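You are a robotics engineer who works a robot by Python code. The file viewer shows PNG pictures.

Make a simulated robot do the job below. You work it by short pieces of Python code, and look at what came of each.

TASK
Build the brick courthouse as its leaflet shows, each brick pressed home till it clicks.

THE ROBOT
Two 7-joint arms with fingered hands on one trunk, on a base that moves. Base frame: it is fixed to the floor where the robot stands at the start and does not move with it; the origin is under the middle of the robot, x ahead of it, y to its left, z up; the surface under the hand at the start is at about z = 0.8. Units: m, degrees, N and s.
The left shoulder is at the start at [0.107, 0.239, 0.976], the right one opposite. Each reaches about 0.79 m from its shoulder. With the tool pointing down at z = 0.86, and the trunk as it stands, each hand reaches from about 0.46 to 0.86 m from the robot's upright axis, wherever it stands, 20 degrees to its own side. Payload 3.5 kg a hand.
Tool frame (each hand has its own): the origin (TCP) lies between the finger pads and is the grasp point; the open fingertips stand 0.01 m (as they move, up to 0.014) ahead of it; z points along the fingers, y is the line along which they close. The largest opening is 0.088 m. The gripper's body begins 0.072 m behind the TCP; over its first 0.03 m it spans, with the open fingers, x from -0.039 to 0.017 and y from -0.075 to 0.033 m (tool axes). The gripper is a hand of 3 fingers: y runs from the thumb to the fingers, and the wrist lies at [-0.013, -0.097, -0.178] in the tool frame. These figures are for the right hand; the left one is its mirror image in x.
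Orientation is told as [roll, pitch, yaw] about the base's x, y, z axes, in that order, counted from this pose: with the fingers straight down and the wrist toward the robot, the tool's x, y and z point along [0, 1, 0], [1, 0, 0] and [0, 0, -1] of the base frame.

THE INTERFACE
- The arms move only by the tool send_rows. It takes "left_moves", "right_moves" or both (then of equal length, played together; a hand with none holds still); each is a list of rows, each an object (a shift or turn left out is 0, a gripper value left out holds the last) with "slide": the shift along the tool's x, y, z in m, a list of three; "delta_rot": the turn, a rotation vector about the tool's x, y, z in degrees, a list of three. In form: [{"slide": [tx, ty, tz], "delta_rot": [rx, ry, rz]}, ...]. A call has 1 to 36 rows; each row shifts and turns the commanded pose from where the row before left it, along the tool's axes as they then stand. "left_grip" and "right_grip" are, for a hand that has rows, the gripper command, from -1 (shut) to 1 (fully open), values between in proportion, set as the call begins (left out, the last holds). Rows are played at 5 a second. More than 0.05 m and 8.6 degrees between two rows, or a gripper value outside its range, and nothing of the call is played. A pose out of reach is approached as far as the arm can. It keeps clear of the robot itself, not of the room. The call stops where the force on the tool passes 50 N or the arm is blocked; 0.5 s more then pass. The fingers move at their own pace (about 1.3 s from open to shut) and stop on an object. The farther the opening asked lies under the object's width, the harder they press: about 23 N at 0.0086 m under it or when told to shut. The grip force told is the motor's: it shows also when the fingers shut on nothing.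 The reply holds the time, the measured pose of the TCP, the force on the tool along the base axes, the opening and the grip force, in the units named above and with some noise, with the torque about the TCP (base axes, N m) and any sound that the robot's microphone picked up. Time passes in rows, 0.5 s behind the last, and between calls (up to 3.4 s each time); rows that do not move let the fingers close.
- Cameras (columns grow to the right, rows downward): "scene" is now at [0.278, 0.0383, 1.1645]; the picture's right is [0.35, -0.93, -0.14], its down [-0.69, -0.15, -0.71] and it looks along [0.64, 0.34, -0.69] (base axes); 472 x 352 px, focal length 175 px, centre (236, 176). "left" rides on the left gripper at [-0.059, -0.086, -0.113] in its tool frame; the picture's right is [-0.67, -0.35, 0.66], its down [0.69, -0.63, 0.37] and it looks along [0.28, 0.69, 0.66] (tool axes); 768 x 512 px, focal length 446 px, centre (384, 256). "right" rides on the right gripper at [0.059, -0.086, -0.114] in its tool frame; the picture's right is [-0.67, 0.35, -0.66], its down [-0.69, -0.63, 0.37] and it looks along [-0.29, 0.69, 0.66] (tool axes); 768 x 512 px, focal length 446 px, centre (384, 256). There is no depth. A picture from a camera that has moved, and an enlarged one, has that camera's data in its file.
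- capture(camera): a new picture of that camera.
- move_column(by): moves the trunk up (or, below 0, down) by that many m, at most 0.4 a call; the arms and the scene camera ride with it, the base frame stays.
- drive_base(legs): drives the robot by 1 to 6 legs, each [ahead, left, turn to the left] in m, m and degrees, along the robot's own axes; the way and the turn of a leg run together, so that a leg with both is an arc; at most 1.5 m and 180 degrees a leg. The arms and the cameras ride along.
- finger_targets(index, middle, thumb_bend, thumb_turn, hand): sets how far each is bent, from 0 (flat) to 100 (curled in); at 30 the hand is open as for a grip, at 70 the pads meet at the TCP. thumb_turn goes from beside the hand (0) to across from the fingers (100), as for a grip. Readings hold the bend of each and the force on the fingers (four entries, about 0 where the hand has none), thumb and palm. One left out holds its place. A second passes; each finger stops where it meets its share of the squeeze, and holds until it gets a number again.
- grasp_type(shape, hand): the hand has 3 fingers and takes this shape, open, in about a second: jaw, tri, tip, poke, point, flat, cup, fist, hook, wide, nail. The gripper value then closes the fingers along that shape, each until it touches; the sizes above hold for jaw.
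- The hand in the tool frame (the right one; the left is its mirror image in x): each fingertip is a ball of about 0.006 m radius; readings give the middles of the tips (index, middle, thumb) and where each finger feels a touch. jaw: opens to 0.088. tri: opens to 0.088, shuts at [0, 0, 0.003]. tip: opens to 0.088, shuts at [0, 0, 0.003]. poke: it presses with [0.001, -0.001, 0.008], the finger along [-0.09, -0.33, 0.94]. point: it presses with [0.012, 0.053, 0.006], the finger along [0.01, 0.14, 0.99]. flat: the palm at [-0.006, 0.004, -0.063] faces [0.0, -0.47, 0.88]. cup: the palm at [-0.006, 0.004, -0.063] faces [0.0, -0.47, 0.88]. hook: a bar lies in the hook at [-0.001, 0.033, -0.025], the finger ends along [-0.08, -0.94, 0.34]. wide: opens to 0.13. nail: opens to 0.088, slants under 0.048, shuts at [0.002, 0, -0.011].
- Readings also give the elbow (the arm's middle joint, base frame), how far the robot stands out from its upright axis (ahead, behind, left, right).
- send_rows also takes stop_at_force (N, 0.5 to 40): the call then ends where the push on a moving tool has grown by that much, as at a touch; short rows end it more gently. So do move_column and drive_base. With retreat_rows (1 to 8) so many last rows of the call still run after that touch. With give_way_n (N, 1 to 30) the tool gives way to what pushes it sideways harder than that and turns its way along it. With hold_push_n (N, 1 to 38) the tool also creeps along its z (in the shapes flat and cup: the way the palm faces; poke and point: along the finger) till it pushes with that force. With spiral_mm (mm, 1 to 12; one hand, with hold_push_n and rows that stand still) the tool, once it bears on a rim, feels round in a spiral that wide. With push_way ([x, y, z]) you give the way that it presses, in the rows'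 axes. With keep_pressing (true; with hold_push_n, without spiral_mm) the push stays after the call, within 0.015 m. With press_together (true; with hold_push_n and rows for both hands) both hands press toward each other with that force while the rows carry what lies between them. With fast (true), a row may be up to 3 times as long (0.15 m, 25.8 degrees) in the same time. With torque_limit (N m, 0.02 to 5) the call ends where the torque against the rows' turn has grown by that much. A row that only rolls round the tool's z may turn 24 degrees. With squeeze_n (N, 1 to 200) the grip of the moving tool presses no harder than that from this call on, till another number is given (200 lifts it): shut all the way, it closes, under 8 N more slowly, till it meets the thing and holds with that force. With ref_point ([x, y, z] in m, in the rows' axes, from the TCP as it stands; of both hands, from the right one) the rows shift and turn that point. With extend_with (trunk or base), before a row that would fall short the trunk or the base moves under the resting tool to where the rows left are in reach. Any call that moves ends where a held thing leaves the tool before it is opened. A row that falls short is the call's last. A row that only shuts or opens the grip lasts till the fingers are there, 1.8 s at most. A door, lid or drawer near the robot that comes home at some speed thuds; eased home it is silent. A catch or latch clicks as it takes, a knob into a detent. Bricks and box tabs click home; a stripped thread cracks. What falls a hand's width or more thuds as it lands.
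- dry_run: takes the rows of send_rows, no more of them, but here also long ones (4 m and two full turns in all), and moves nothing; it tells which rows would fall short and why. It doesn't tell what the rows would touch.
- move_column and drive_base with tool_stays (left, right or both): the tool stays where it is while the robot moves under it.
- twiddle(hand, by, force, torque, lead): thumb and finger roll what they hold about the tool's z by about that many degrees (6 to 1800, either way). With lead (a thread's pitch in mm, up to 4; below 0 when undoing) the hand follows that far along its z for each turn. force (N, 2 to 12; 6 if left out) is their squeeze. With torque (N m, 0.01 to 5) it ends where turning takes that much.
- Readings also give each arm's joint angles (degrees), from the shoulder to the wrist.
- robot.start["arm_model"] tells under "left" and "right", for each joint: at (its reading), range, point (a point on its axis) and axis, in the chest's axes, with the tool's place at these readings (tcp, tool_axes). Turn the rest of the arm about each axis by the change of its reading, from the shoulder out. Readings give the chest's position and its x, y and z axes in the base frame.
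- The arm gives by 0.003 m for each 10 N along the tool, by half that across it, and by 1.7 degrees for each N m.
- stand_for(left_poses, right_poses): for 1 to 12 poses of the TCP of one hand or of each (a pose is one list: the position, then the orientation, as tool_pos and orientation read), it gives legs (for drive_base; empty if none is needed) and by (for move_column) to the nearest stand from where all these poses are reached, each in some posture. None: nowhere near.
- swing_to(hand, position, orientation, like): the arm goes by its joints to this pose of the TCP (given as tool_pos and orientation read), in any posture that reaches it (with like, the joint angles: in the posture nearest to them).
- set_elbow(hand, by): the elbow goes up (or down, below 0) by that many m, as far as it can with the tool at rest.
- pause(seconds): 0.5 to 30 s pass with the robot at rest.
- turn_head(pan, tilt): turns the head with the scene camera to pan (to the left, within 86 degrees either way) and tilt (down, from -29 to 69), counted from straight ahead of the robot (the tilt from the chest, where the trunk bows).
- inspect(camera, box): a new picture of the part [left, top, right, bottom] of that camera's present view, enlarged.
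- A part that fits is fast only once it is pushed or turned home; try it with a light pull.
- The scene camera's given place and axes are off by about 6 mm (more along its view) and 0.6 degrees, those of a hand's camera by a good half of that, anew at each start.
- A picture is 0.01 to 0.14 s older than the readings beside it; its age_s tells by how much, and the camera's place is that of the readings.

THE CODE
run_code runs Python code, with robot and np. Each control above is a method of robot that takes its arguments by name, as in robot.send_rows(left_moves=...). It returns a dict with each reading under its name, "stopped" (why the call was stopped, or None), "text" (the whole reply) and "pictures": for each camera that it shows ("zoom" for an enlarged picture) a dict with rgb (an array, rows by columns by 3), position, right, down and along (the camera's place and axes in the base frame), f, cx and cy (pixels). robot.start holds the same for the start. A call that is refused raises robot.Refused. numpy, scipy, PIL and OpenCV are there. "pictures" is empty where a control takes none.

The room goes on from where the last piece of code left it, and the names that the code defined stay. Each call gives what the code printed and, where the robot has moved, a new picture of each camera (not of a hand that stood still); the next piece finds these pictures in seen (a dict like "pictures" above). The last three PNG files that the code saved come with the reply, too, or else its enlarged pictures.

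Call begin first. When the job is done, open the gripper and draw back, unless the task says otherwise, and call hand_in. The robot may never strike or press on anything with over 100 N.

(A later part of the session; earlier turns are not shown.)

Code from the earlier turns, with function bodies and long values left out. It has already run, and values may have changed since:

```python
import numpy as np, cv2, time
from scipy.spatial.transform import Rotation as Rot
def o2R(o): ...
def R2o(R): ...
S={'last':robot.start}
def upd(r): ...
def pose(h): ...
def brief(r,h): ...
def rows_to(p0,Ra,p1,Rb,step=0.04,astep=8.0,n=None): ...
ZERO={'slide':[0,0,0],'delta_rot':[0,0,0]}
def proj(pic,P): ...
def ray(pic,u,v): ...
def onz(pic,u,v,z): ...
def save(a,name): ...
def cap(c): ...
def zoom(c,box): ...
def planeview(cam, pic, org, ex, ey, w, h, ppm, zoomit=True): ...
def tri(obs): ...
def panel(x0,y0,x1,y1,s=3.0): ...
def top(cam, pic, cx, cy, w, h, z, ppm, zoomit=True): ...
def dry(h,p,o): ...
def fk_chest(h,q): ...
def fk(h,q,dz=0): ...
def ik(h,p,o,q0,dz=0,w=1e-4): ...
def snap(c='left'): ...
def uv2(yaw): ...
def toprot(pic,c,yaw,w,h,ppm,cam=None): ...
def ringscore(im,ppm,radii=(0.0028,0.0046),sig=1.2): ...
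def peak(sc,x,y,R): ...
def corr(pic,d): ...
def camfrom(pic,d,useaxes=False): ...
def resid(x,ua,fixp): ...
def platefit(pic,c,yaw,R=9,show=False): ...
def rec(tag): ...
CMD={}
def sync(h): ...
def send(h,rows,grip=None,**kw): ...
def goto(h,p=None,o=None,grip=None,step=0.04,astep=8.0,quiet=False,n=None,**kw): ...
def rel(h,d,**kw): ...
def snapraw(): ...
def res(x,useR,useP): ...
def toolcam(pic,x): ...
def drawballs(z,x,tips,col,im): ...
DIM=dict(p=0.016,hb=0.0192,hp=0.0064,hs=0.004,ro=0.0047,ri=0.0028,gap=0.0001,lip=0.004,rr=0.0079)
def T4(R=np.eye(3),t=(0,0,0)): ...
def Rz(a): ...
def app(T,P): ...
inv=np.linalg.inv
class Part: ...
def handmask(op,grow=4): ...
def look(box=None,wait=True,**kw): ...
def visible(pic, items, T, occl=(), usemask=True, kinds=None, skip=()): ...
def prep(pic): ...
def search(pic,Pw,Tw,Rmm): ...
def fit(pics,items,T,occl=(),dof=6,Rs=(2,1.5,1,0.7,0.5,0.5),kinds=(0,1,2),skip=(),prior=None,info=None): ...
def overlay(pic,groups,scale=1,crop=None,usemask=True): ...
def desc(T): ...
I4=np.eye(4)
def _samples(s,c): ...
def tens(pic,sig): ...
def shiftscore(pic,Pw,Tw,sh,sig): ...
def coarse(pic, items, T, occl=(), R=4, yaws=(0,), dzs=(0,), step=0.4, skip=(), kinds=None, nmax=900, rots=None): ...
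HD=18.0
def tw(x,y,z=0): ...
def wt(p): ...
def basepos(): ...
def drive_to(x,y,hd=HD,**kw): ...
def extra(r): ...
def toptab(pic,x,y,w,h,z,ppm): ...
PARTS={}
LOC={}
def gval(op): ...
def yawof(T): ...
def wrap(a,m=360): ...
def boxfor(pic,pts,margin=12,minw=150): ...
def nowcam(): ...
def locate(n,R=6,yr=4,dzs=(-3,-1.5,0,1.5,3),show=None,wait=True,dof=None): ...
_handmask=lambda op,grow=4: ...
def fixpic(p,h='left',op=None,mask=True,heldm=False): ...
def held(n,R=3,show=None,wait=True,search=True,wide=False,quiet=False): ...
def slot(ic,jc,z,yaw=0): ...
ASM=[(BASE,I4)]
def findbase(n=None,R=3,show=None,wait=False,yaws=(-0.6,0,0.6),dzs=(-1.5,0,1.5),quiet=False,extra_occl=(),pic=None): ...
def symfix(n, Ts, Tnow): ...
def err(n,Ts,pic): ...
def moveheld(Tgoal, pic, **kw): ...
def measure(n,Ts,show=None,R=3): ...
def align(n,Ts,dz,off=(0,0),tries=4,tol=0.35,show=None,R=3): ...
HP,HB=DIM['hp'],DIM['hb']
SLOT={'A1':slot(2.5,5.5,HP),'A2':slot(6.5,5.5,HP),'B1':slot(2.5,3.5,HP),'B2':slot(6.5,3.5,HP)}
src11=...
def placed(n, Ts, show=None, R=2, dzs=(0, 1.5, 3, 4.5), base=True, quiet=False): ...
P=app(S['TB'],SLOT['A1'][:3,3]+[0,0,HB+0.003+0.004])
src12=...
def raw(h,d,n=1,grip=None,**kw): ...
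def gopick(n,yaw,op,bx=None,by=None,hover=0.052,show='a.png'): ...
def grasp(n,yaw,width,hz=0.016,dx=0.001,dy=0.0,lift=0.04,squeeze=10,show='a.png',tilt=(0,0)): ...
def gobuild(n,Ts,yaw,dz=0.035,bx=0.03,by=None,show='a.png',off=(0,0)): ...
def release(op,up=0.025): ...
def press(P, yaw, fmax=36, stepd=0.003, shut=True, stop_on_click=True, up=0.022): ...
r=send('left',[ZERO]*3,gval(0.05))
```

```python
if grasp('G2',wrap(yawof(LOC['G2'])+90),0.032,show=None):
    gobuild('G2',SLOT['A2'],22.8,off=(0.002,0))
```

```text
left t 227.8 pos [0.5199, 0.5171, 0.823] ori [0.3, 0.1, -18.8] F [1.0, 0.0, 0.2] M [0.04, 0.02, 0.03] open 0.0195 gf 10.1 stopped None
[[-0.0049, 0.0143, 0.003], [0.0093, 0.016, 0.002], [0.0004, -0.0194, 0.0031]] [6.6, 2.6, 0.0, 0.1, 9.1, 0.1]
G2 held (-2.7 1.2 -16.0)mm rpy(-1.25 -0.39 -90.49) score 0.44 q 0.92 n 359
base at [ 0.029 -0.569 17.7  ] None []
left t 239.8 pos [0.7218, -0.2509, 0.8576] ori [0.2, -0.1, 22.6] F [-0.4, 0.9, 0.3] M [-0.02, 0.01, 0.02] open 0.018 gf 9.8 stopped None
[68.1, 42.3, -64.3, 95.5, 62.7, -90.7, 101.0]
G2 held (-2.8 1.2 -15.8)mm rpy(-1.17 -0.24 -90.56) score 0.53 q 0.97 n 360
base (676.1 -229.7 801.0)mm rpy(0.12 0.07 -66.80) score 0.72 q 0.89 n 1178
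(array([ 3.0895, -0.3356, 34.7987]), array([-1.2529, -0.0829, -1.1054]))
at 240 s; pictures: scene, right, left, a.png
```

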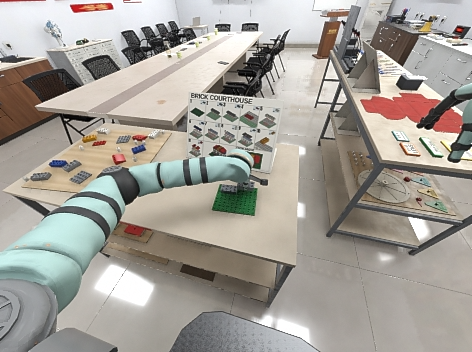

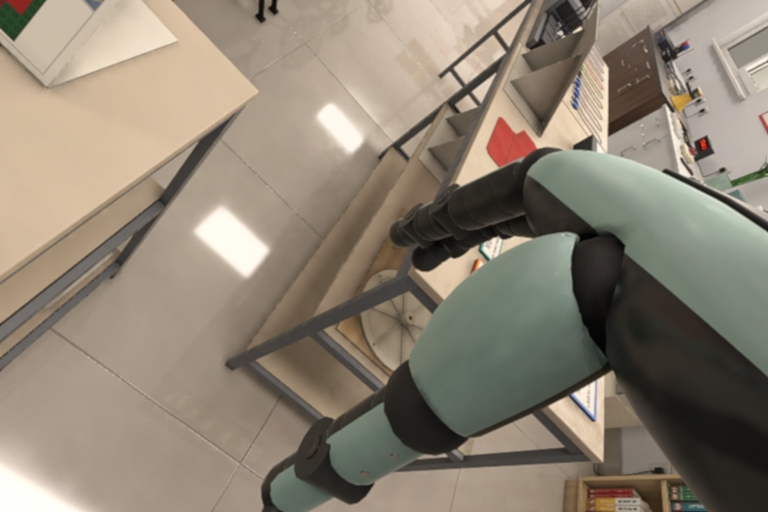

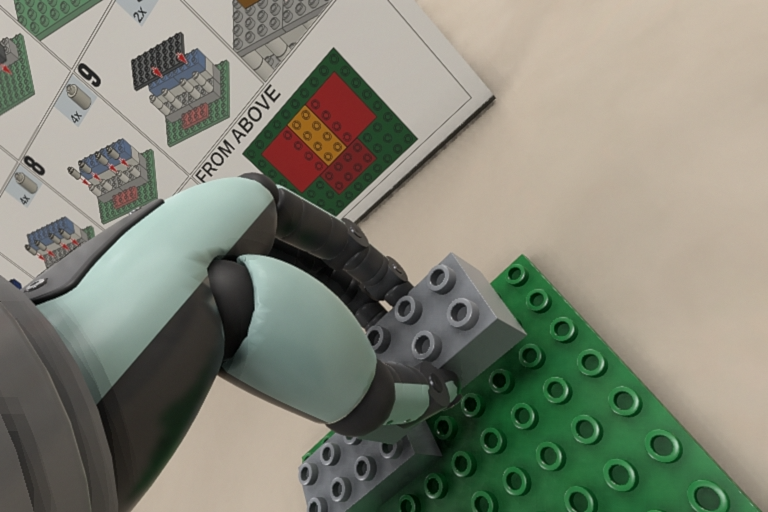

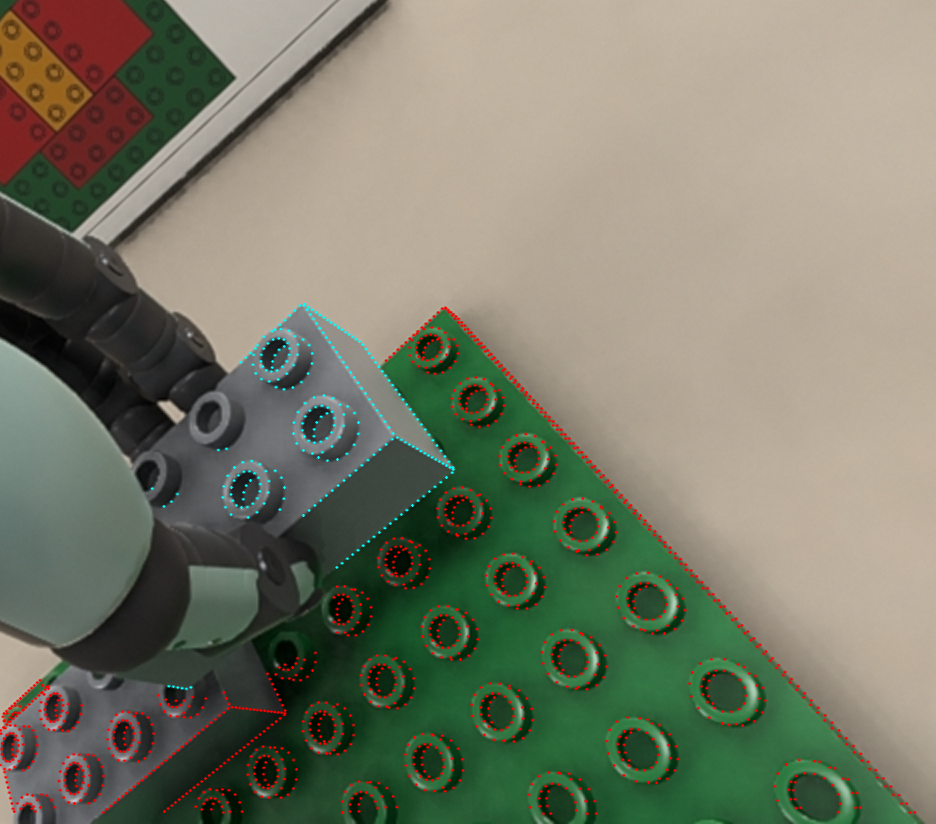

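```python
src13=r'''
def seat(n,Ts,off=(0,0),hi=0.024,lo=0.007,fin=(0,0),force=5,show='a.png'):
    if any(off):
        align(n,Ts,hi,off=off,tol=0.8,tries=3)
        if not align(n,Ts,lo,off=off,tol=0.8,tries=3) and (S['hq']<0.6 or S['bq']<0.45): return None
    ok=align(n,Ts,lo,off=fin,tries=5)
    if not ok: print('not aligned'); return None
    r=rel('left',[0,0,-lo-0.002],step=0.001,stop_at_force=force,quiet=True)
    pic,e,a,Tg=measure(n,Ts,show=show); return e,a
'''
open('lib12.py','w').write(src13); exec(src13)
res=seat('G2',SLOT['A2'],off=(0.002,0),fin=(0.0002,0))
```

```text
err mm [ 3.08 -0.32 34.98] deg [-1.24 -0.07 -1.1 ] q 0.97 0.89 F [0.26, -0.25, -0.19] H (-2.8 1.2 -15.8)mm rpy(-1.17 -0.23 -90.56)
  err mm [ 2.56  0.33 24.45] deg [ 0.2  -0.08  0.24] q 0.97 0.92 F [0.04, 0.39, 0.21] H (-2.8 1.2 -15.8)mm rpy(-1.18 -0.23 -90.57)
  err mm [ 2.6   0.33 24.48] deg [ 0.18 -0.09  0.23] q 0.97 0.91 F [0.17, -0.12, -0.17] H (-2.8 1.2 -15.8)mm rpy(-1.18 -0.23 -90.57)
  err mm [1.94 0.47 7.05] deg [ 0.04 -0.09 -0.3 ] q 0.97 0.93 F [0.06, -0.02, -0.48] H (-2.8 1.1 -15.8)mm rpy(-1.19 -0.27 -90.59)
  err mm [1.88 0.46 7.08] deg [ 0.05 -0.09 -0.29] q 0.97 0.94 F [-0.04, 0.65, 0.01] H (-2.8 1.1 -15.8)mm rpy(-1.18 -0.27 -90.59)
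  err mm [0.21 0.05 6.89] deg [ 0.03 -0.05  0.2 ] q 0.97 0.94 F [-0.08, -0.31, -0.24] H (-2.8 1.1 -15.8)mm rpy(-1.18 -0.27 -90.60)
   >> ["stopped in row 9 (left hand): the force on the tool changed by as much as was asked; the commanded pose now lies on the row's line, as far along as the tool got"]
  err mm [-0.08  0.2   3.29] deg [-0.02  0.05 -0.02] q 0.97 0.95 F [1.23, 0.14, 2.09] H (-2.8 1.2 -15.5)mm rpy(-1.23 -0.18 -90.85)
at 248 s; pictures: scene, left, a.png
```

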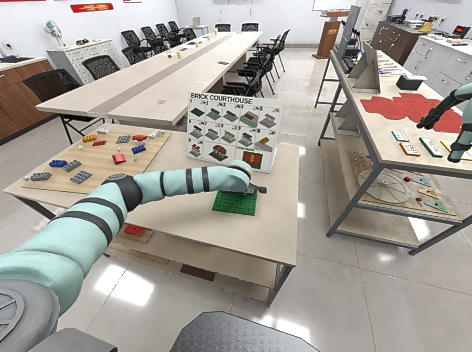

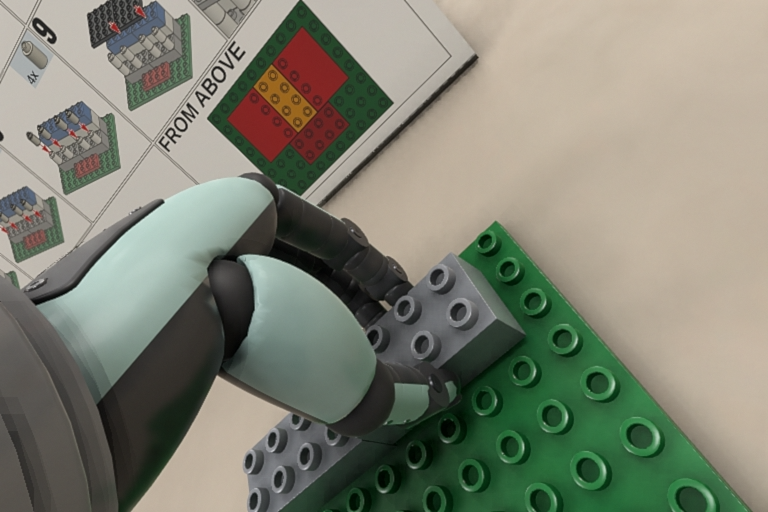

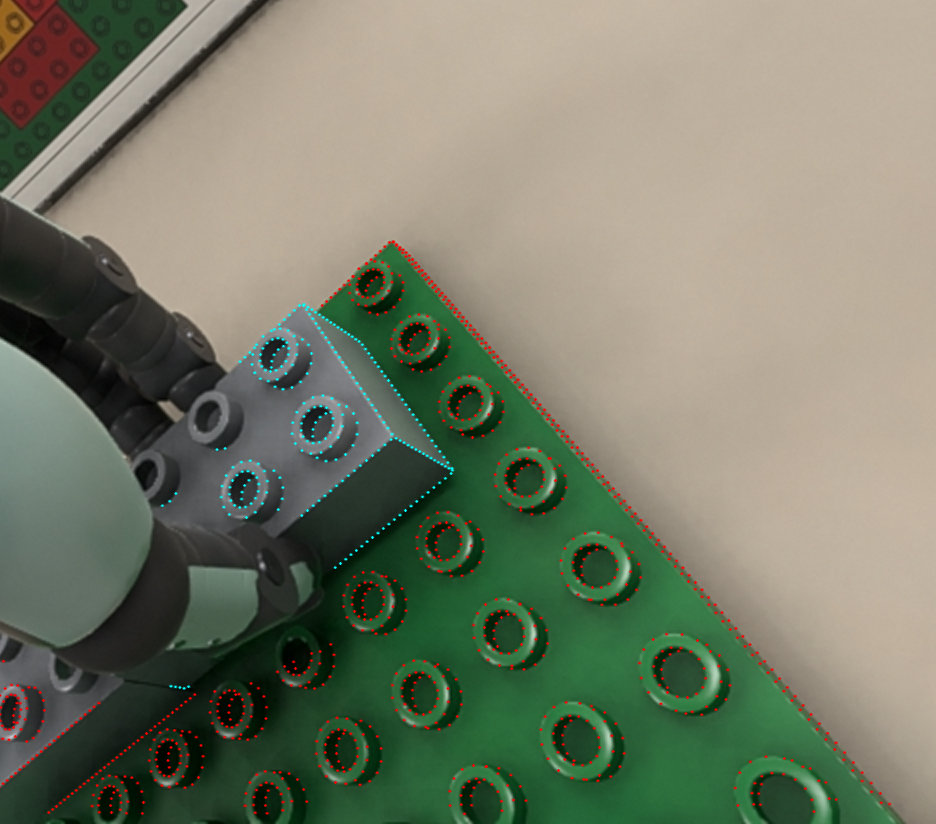

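```python
release(0.042)
e,a,q=placed('G2',SLOT['A2'],R=3)
if np.abs(e[:2]).max()<0.7 and e[2]<3.8:
    c=press(app(S['TB'],SLOT['A2'][:3,3]+[0,0,HB+0.0033+DIM['hs']]),22.8)
    e,a,q=placed('G2',SLOT['A2'],R=3,show='a.png')
```

```text
left t 250.2 pos [0.7213, -0.2483, 0.8249] ori [0.3, -1.2, 24.0] F [-0.6, -1.4, -0.7] M [-0.02, -0.03, 0.04] open 0.0413 gf 0.0 stopped None
G2 placed err mm [-0.07  0.21  3.22] deg [-0.02 -0.05 -0.03] q 0.94 n 435 base q 0.93
press [(0, np.float64(9.5), 1, ''), (3, np.float64(8.3), 1, ''), (7, np.float64(7.4), 3, ''), (14, np.float64(7.6), 1, ''), (20, np.float64(7.2), 1, ''), (23, np.float64(3.9), 3, ''), (26, np.float64(3.0), 3, ''), (29, np.float64(2.6), 3, 'click')] None
G2 placed err mm [0.   0.04 0.11] deg [ 0.06 -0.03 -0.06] q 0.96 n 428 base q 0.90
at 268 s; pictures: scene, left, a.png
```

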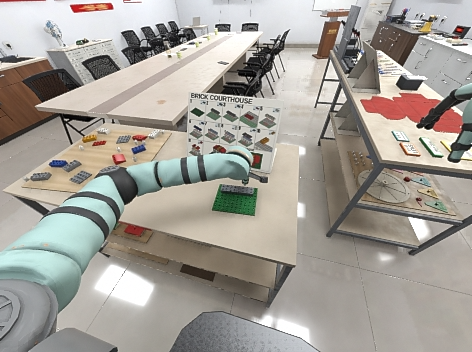

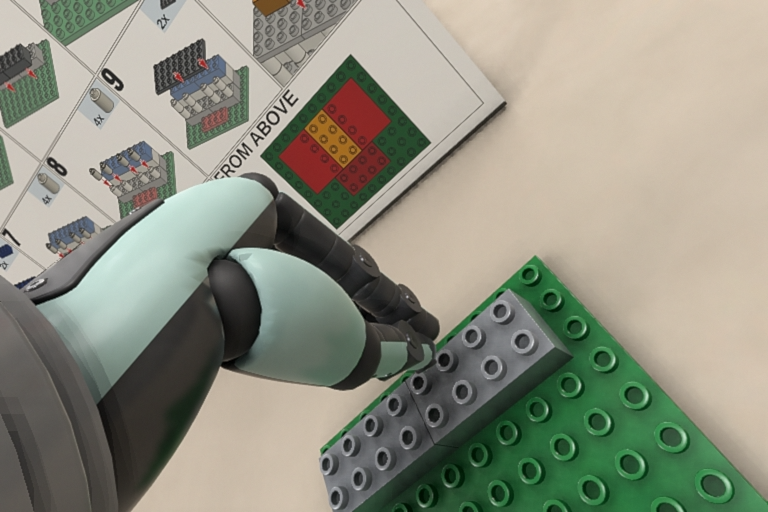

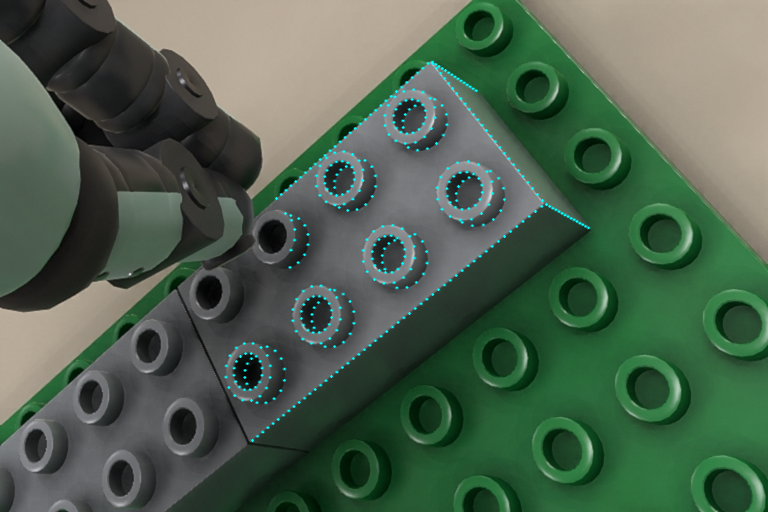

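```python
ASM.append((PARTS['G2'],SLOT['A2']))
pic,q=gopick('G3',wrap(yawof(LOC['G3'])),0.078,show='b.png')
if q>0.75 and grasp('G3',wrap(yawof(LOC['G3'])),0.064,dx=0.004,show='a.png'): pass
```

```text
base at [ 0.011  0.213 18.2  ] None []
left t 278.9 pos [0.4249, 0.5333, 0.862] ori [-0.1, -0.1, 6.4] F [0.1, 0.5, -0.2] M [-0.02, -0.01, 0.01] open 0.0786 gf 0.0 stopped None
[58.9, 52.6, -55.8, 103.5, 63.5, -77.5, 74.9]
G3 at (422.5 536.8 806.3)mm rpy(0.00 0.00 6.12) score 0.49 q 0.91
left t 285.5 pos [0.4231, 0.5324, 0.8228] ori [-0.1, -0.1, 6.4] F [0.4, 0.2, -0.1] M [0.01, 0.01, -0.02] open 0.058 gf 9.9 stopped None
[[-0.005, 0.0373, 0.0041], [0.0096, 0.0364, 0.0035], [-0.0006, -0.0327, 0.0032]] [3.7, 4.5, 0.0, 0.0, 8.3, 0.0]
G3 held (0.3 1.9 -15.5)mm rpy(-1.36 -0.48 2.49) score 0.47 q 0.95 n 425
at 287 s; pictures: scene, right, left, b.png, a.png
```

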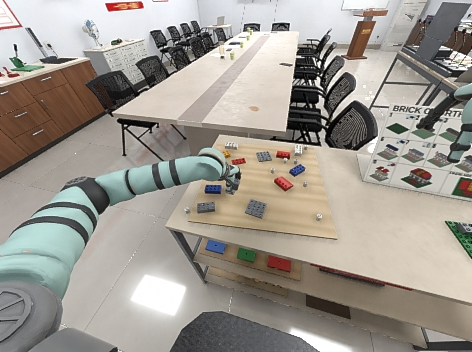

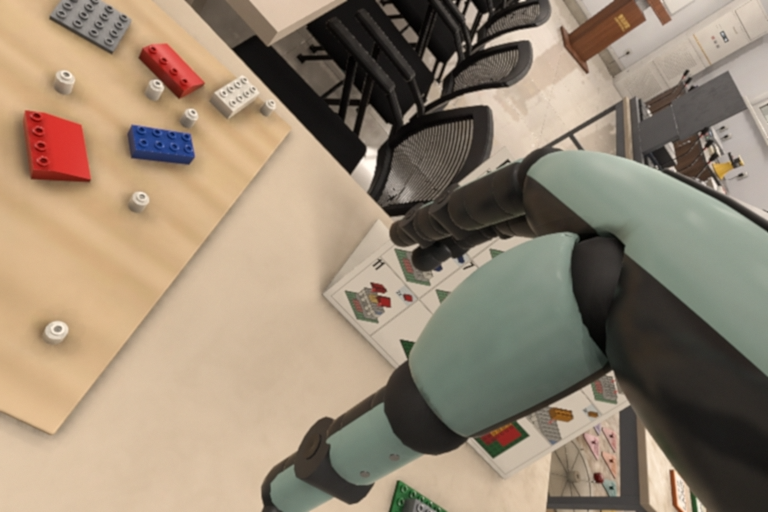

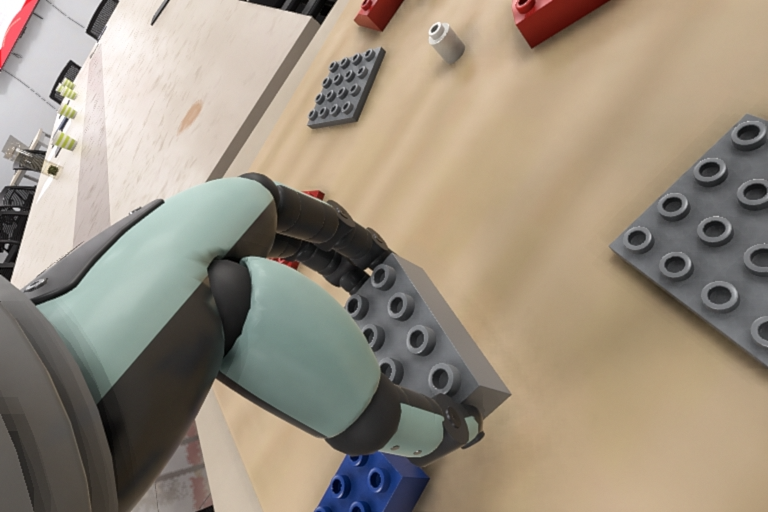

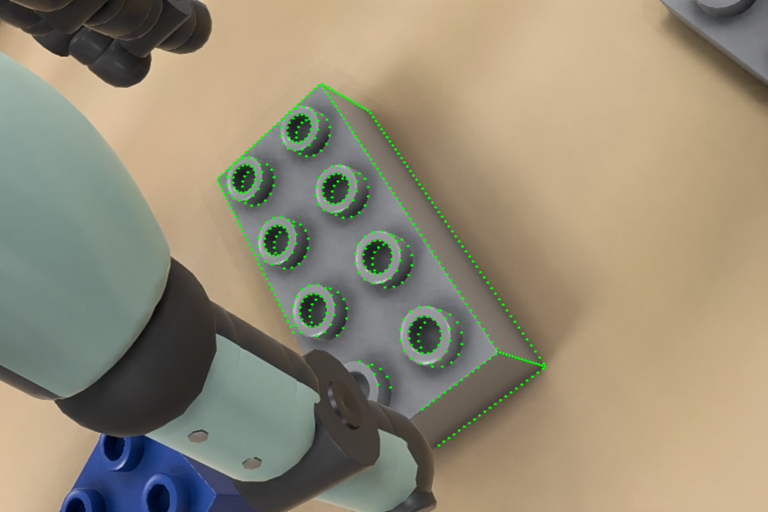

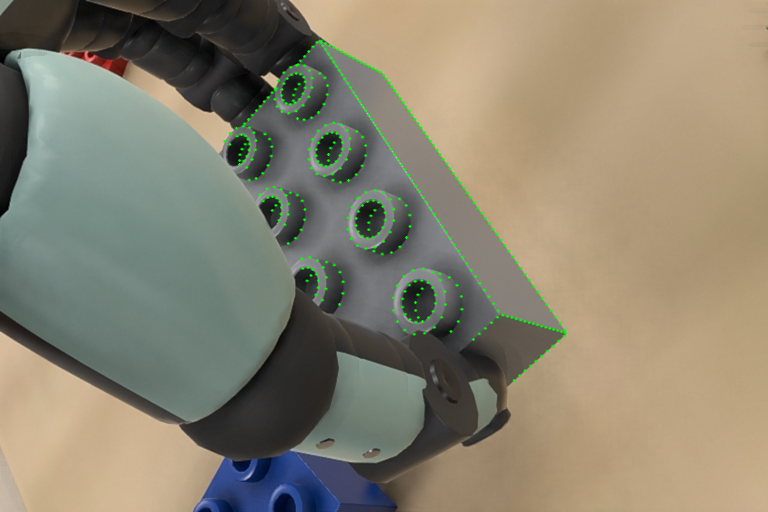

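```python
gobuild('G3',SLOT['B1'],-69.5,off=(0,-0.002),bx=0.04,by=-0.50)
```

```text
base at [ 0.041 -0.498 17.9  ] None []
left t 297.7 pos [0.6587, -0.1989, 0.8586] ori [0.0, 0.4, -69.3] F [0.1, -0.8, 0.3] M [0.03, 0.02, 0.06] open 0.058 gf 9.8 stopped None
[59.0, 42.3, -46.4, 83.7, 113.4, -81.1, -24.5]
G3 held (0.1 1.9 -15.4)mm rpy(-1.82 -0.16 2.22) score 0.47 q 0.91 n 386
base (675.9 -230.0 799.6)mm rpy(0.08 -0.01 -66.83) score 0.66 q 0.82 n 1856
(array([-1.7434, -1.9094, 36.4489]), array([-1.8411,  0.1367, -0.2746]))
at 298 s; pictures: scene, right, left, a.png
```

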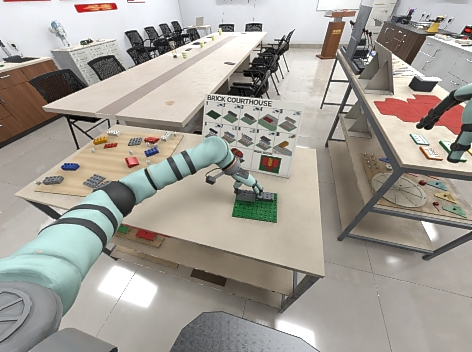

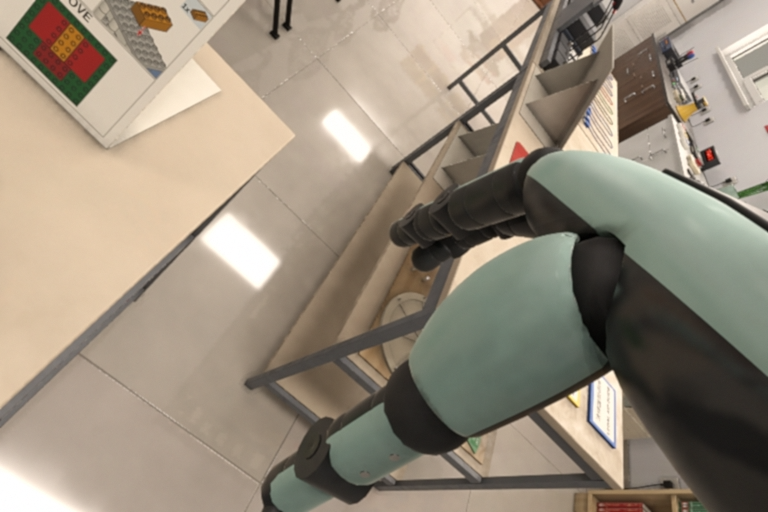

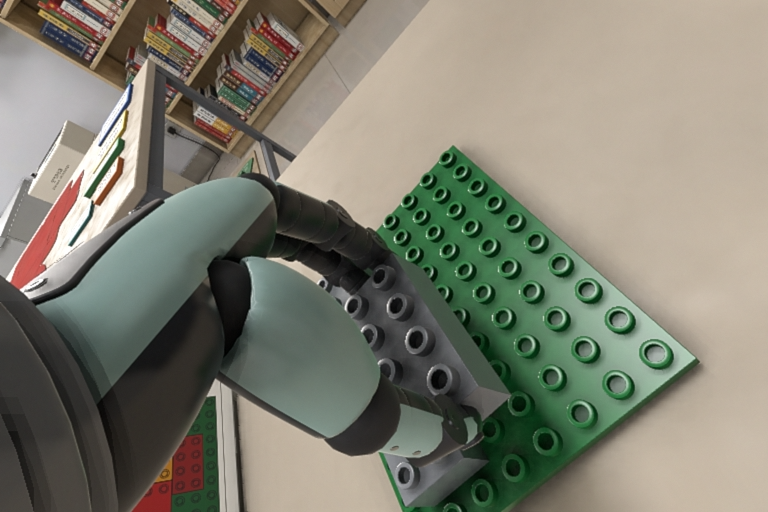

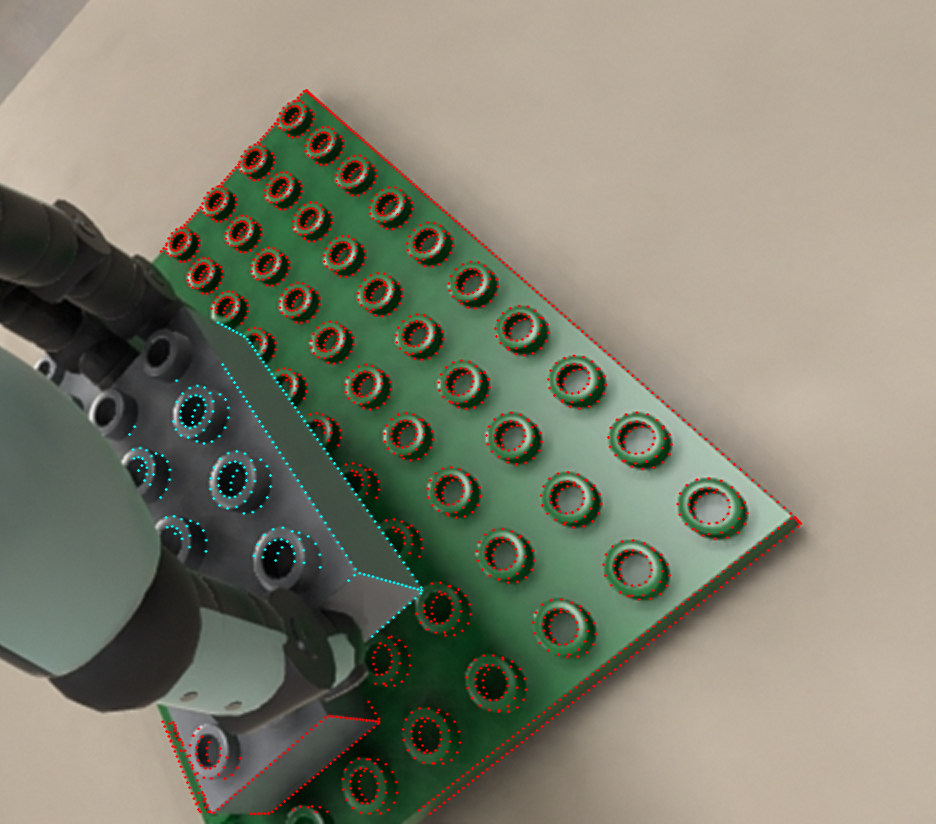

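```python
res=seat('G3',SLOT['B1'],off=(0,-0.002),fin=(0,-0.0002))
```

```text
err mm [-1.79 -1.92 36.49] deg [-1.81  0.16 -0.26] q 0.92 0.82 F [-0.16, 0.11, 0.36] H (0.1 1.9 -15.3)mm rpy(-1.81 -0.13 2.23)
  err mm [ 0.32 -1.69 23.8 ] deg [-0.07  0.08  0.19] q 0.92 0.84 F [0.16, -0.39, -0.19] H (0.1 1.9 -15.3)mm rpy(-1.83 -0.11 2.25)
  err mm [ 0.35 -1.71 23.88] deg [-0.08  0.09  0.18] q 0.92 0.84 F [-0.01, 0.03, 0.19] H (0.1 1.9 -15.3)mm rpy(-1.83 -0.12 2.24)
  err mm [ 0.49 -1.93  7.06] deg [-0.18  0.1  -0.29] q 0.92 0.84 F [0.13, 0.05, 0.13] H (0.1 1.9 -15.3)mm rpy(-1.82 -0.12 2.26)
  err mm [ 0.45 -1.93  7.11] deg [-0.17  0.1  -0.29] q 0.93 0.84 F [-0.35, -0.12, -0.05] H (0.1 1.9 -15.3)mm rpy(-1.83 -0.12 2.26)
  err mm [ 0.06 -0.72  6.5 ] deg [ 0.34 -0.28  0.22] q 0.92 0.84 F [0.09, 0.25, 0.22] H (0.1 1.9 -15.3)mm rpy(-1.83 -0.12 2.26)
  err mm [-0.04  0.11  7.53] deg [-0.17  0.03 -0.21] q 0.92 0.84 F [0.13, 0.23, 0.27] H (0.0 1.9 -15.3)mm rpy(-1.84 -0.12 2.26)
   >> ["stopped in row 9 (left hand): the force on the tool changed by as much as was asked; the commanded pose now lies on the row's line, as far along as the tool got"]
  err mm [0.25 0.12 3.2 ] deg [-0.    0.03 -0.09] q 0.92 0.84 F [0.71, -0.05, 2.12] H (-0.0 2.0 -15.0)mm rpy(-1.66 -0.14 2.39)
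at 307 s; pictures: scene, left, a.png
```

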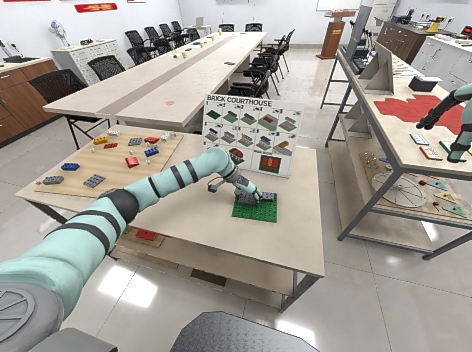

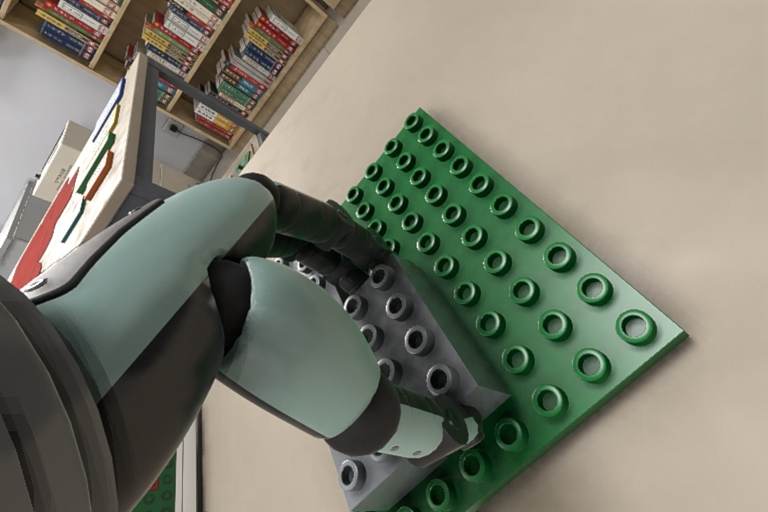

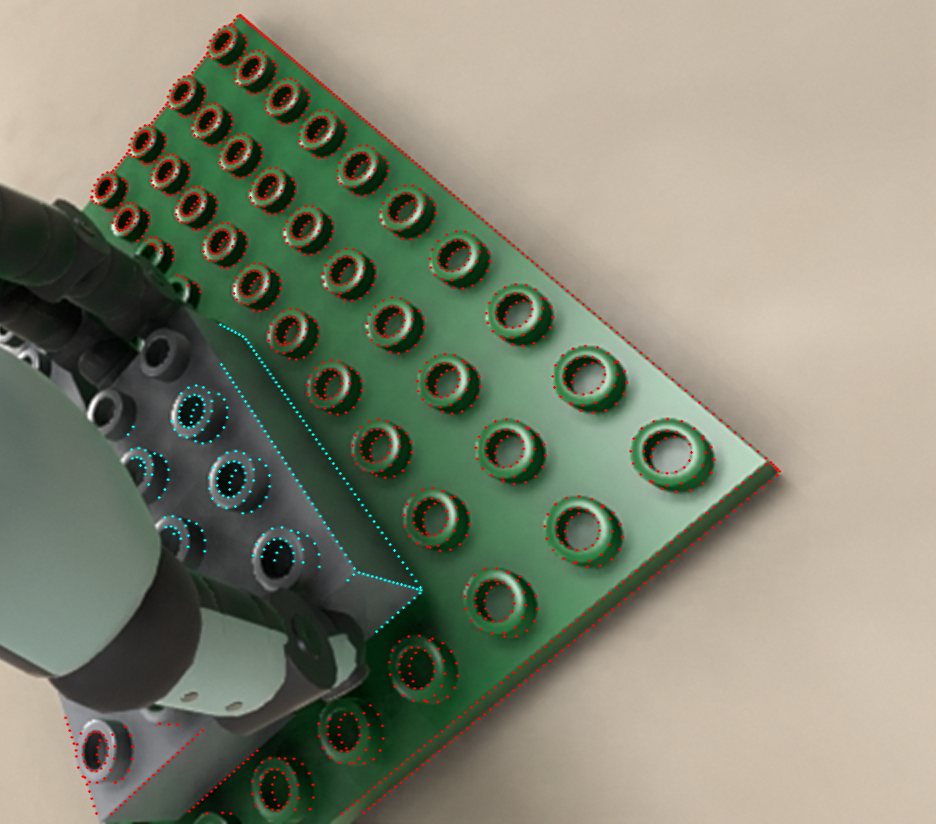

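```python
release(0.074)
e,a,q=placed('G3',SLOT['B1'],R=3)
if np.abs(e[:2]).max()<0.7 and e[2]<3.8:
    c=press(app(S['TB'],SLOT['B1'][:3,3]+[0,0,HB+0.0033+DIM['hs']]),-67)
    e,a,q=placed('G3',SLOT['B1'],R=3,show='a.png')
```

```text
left t 308.5 pos [0.6612, -0.2006, 0.8244] ori [1.7, 0.1, -69.3] F [0.5, -0.7, 0.2] M [0.04, 0.0, 0.03] open 0.0747 gf 0.1 stopped None
G3 placed err mm [0.18 0.14 3.26] deg [ 0.08 -0.03 -0.06] q 0.94 n 540 base q 0.82
press [(0, np.float64(9.5), 1, ''), (3, np.float64(8.7), 0, ''), (9, np.float64(7.0), 1, ''), (15, np.float64(7.8), 3, ''), (18, np.float64(6.2), 3, ''), (24, np.float64(4.4), 4, ''), (29, np.float64(4.5), 3, ''), (34, np.float64(4.1), 4, ''), (38, np.float64(3.7), 5, '')] None
G3 placed err mm [0.08 0.13 0.16] deg [ 0.86 -0.02 -0.1 ] q 0.88 n 433 base q 0.82
at 323 s; pictures: scene, left, a.png
```

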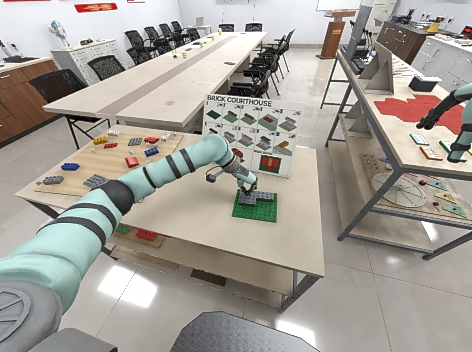

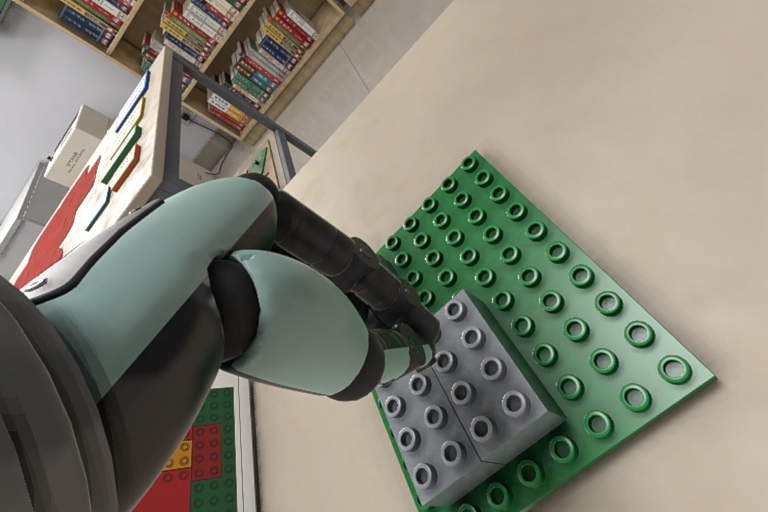

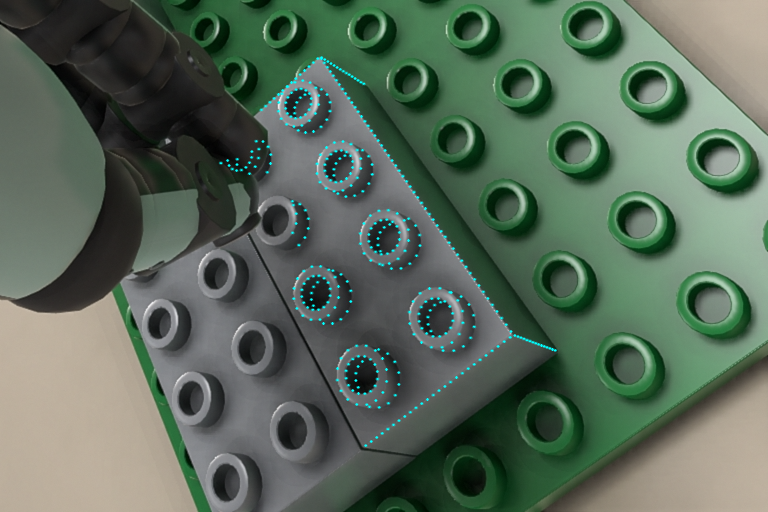

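```python
HEARD=[]
def upd(r):
    if 'left_tool_pos' in r or 'right_tool_pos' in r:
        d=dict(S['last']); d.pop('heard',None); d.update(r); S['last']=d
    if r.get('heard'): HEARD.append((r.get('time'),r['heard'])); print('   HEARD',r.get('time'),r['heard'])
    return r
r=rel('left',S['TB'][:3,:3]@[0.0,0.03,0.005],quiet=True)
pic=findbase(wait=True,extra_occl=[(PARTS['G3'],S['TB']@SLOT['B1'])])
items=ASM+[(PARTS['G3'],SLOT['B1'])]
z=look(boxfor(nowcam(),np.r_[app(S['TB']@SLOT['B1'],PARTS['G3'].P),app(S['TB']@SLOT['A1'],PARTS['G3'].P)],margin=25),wait=False)
Tb,q=fit(z,items,S['TB'],kinds=(1,2,4,5),skip=(1,2,3),Rs=(0.6,0.5,0.4,0.3)); print(q)
for k in (1,3):
    p,Tl=items[k]; T,q=fit(z,[(p,I4)],Tb@Tl,[(a,Tb@b) for j,(a,b) in enumerate(items) if j!=k and j>0 and 0],kinds=(1,2,4,5),Rs=(0.6,0.5,0.4,0.3))
    print(k,desc(inv(Tl)@inv(Tb)@T),q)
save(z['rgb'],'a.png')
```

```text
base (675.4 -227.9 801.5)mm rpy(0.09 -0.10 -66.95) score 0.69 q 0.85 n 2552
0.9261999726295471
1 (-0.2 -0.1 0.4)mm rpy(0.15 0.21 0.06) 0.8824624419212341
3 (-0.3 0.1 0.7)mm rpy(1.19 0.22 0.06) 0.9108187556266785
at 324 s; pictures: scene, left, a.png
```

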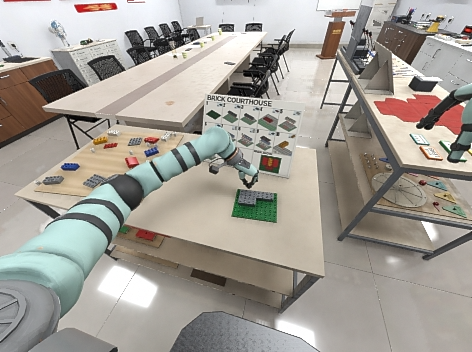

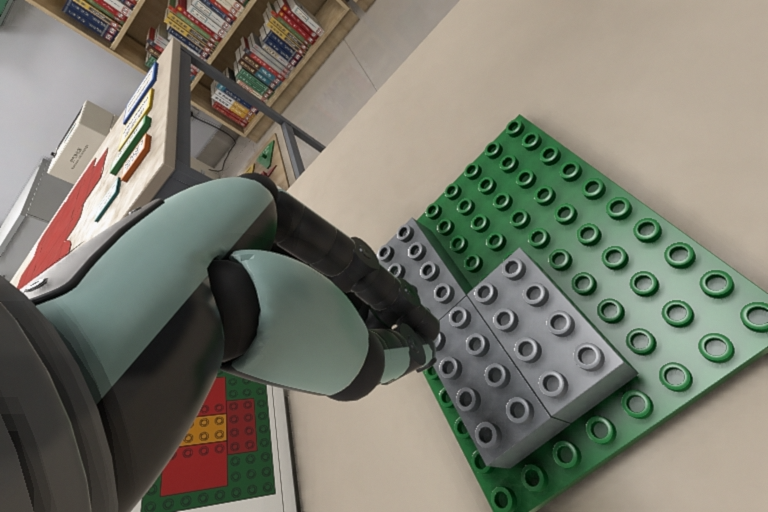

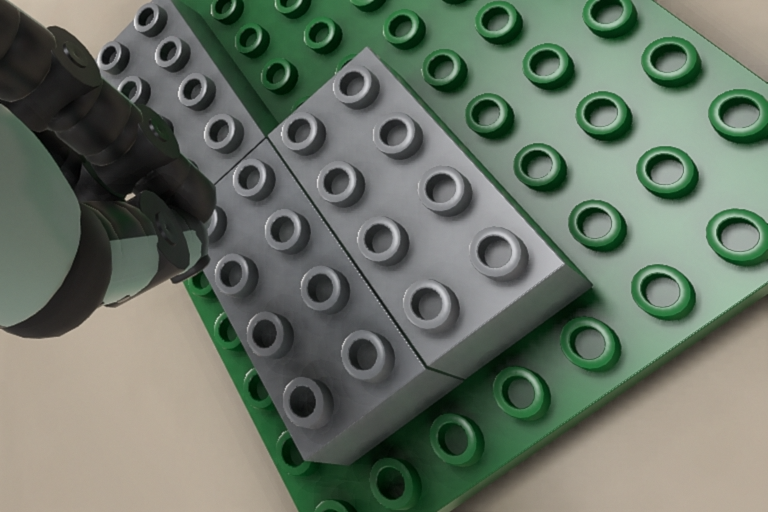

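```python
c=press(app(S['TB'],SLOT['B1'][:3,3]+[0,0.005,HB+0.0005+DIM['hs']]),-67)
e,a,q=placed('G3',SLOT['B1'],R=3,show='a.png')
```

```text
HEARD 328.9 click
press [(0, np.float64(10.8), 1, ''), (2, np.float64(7.2), 1, ''), (8, np.float64(7.0), 2, ''), (15, np.float64(6.8), 3, ''), (23, np.float64(7.7), 6, 'click')] None
G3 placed err mm [ 0.07  0.05 -0.06] deg [-0.38 -0.03 -0.1 ] q 0.91 n 455 base q 0.83
at 332 s; pictures: scene, left, a.png
```

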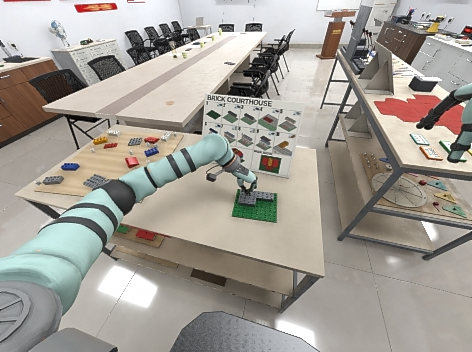

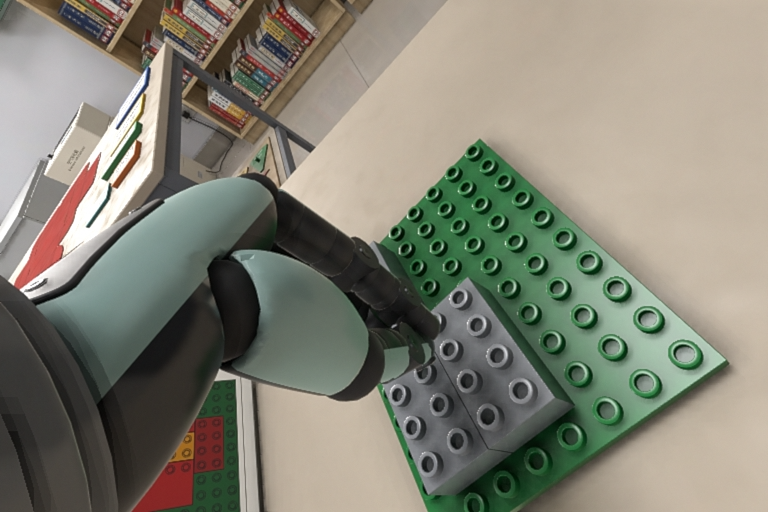

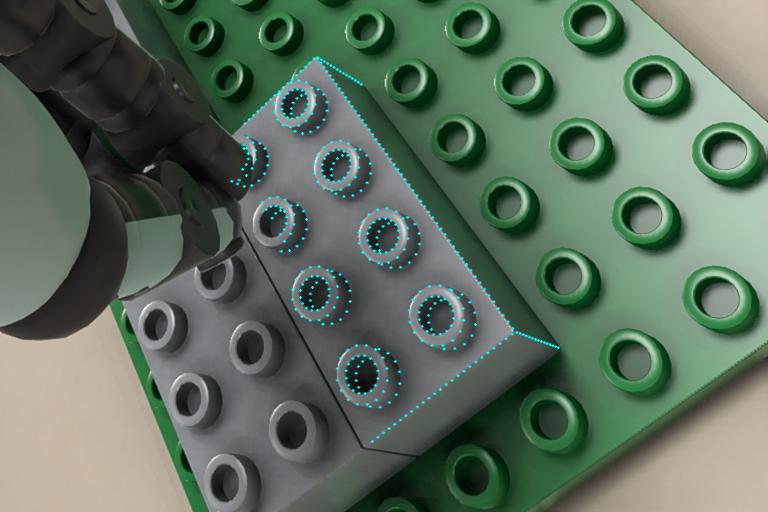

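```python
ASM.append((PARTS['G3'],SLOT['B1']))
pic,q=gopick('G4',wrap(yawof(LOC['G4'])),0.072,show='b.png')
```

```text
base at [-0.02   0.377 18.1  ] None []
left t 341.1 pos [0.3135, 0.5812, 0.8612] ori [-0.1, 0.1, -50.3] F [0.0, 0.0, 0.5] M [-0.01, -0.05, -0.01] open 0.0721 gf 0.1 stopped None
[57.6, 46.4, -51.4, 99.4, 93.7, -68.5, 5.2]
G4 at (315.6 582.5 807.7)mm rpy(0.00 0.00 -50.20) score 0.46 q 0.90
at 342 s; pictures: scene, right, left, b.png
```

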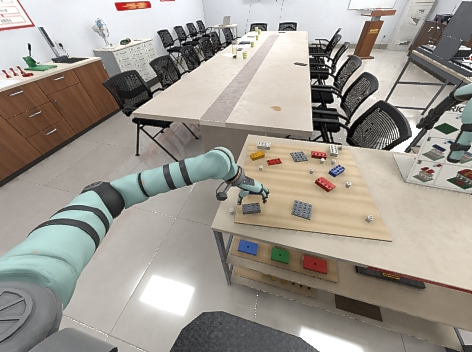

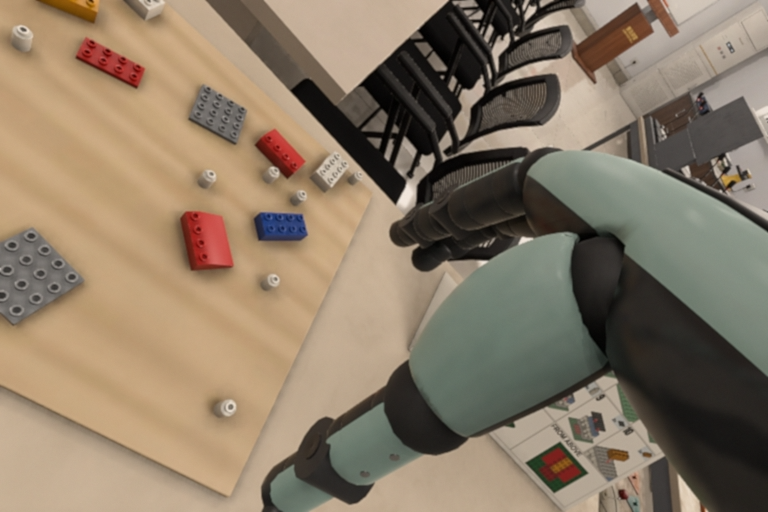

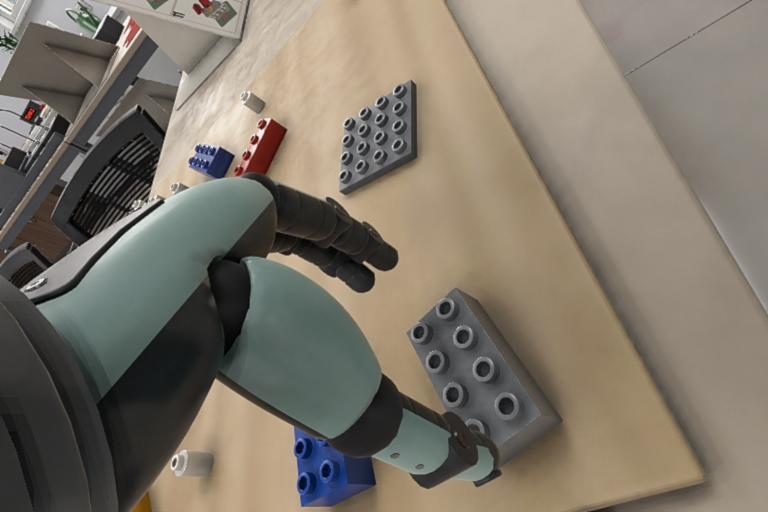

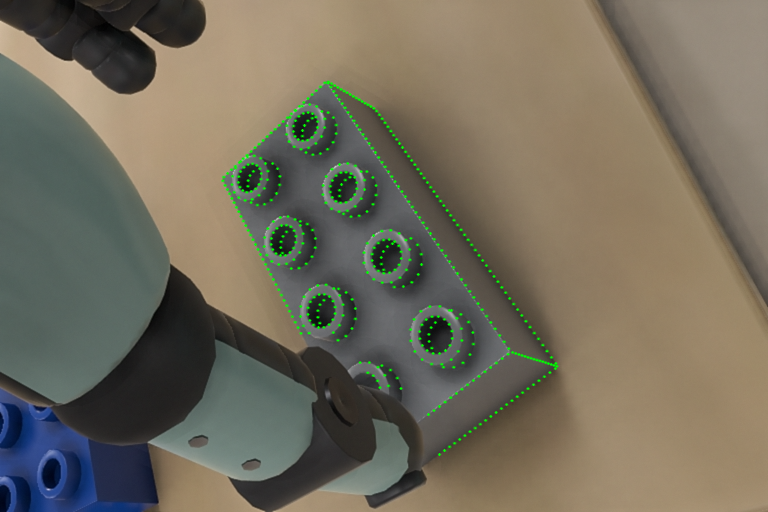

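```python
if grasp('G4',wrap(yawof(LOC['G4'])),0.064,hz=0.0195,dx=0.003,squeeze=8,show='b.png'):
    if S['hq']>0.8: gobuild('G4',SLOT['B2'],-68,off=(0.002,-0.002),bx=0.05,by=-0.55)
```

```text
left t 347.5 pos [0.3122, 0.5798, 0.8271] ori [-0.1, 0.0, -50.3] F [0.2, 0.2, -0.1] M [-0.03, 0.02, -0.02] open 0.0572 gf 8.1 stopped None
[[-0.0044, 0.0353, 0.0026], [0.0094, 0.0357, 0.003], [-0.0005, -0.0366, 0.0022]] [5.0, 2.7, 0.1, 0.0, 7.8, 0.0]
G4 held (-1.2 2.2 -19.5)mm rpy(-1.17 0.05 -0.05) score 0.46 q 0.92 n 442
base at [ 0.043 -0.538 18.   ] None []
left t 359.1 pos [0.6863, -0.2624, 0.8617] ori [0.1, -0.1, -68.1] F [0.8, 0.0, -0.3] M [-0.01, 0.01, -0.01] open 0.0575 gf 7.8 stopped None
[61.2, 41.1, -49.5, 84.8, 111.1, -77.3, -20.9]
G4 held (-1.5 2.5 -19.2)mm rpy(-0.11 -0.07 0.21) score 0.48 q 0.92 n 436
base (675.7 -229.6 800.1)mm rpy(-0.17 0.13 -66.82) score 0.69 q 0.86 n 1341
(array([ 0.997 , -1.5169, 36.5879]), array([ 0.1418, -0.3458, -0.894 ]))
at 360 s; pictures: scene, right, left, b.png, a.png
```

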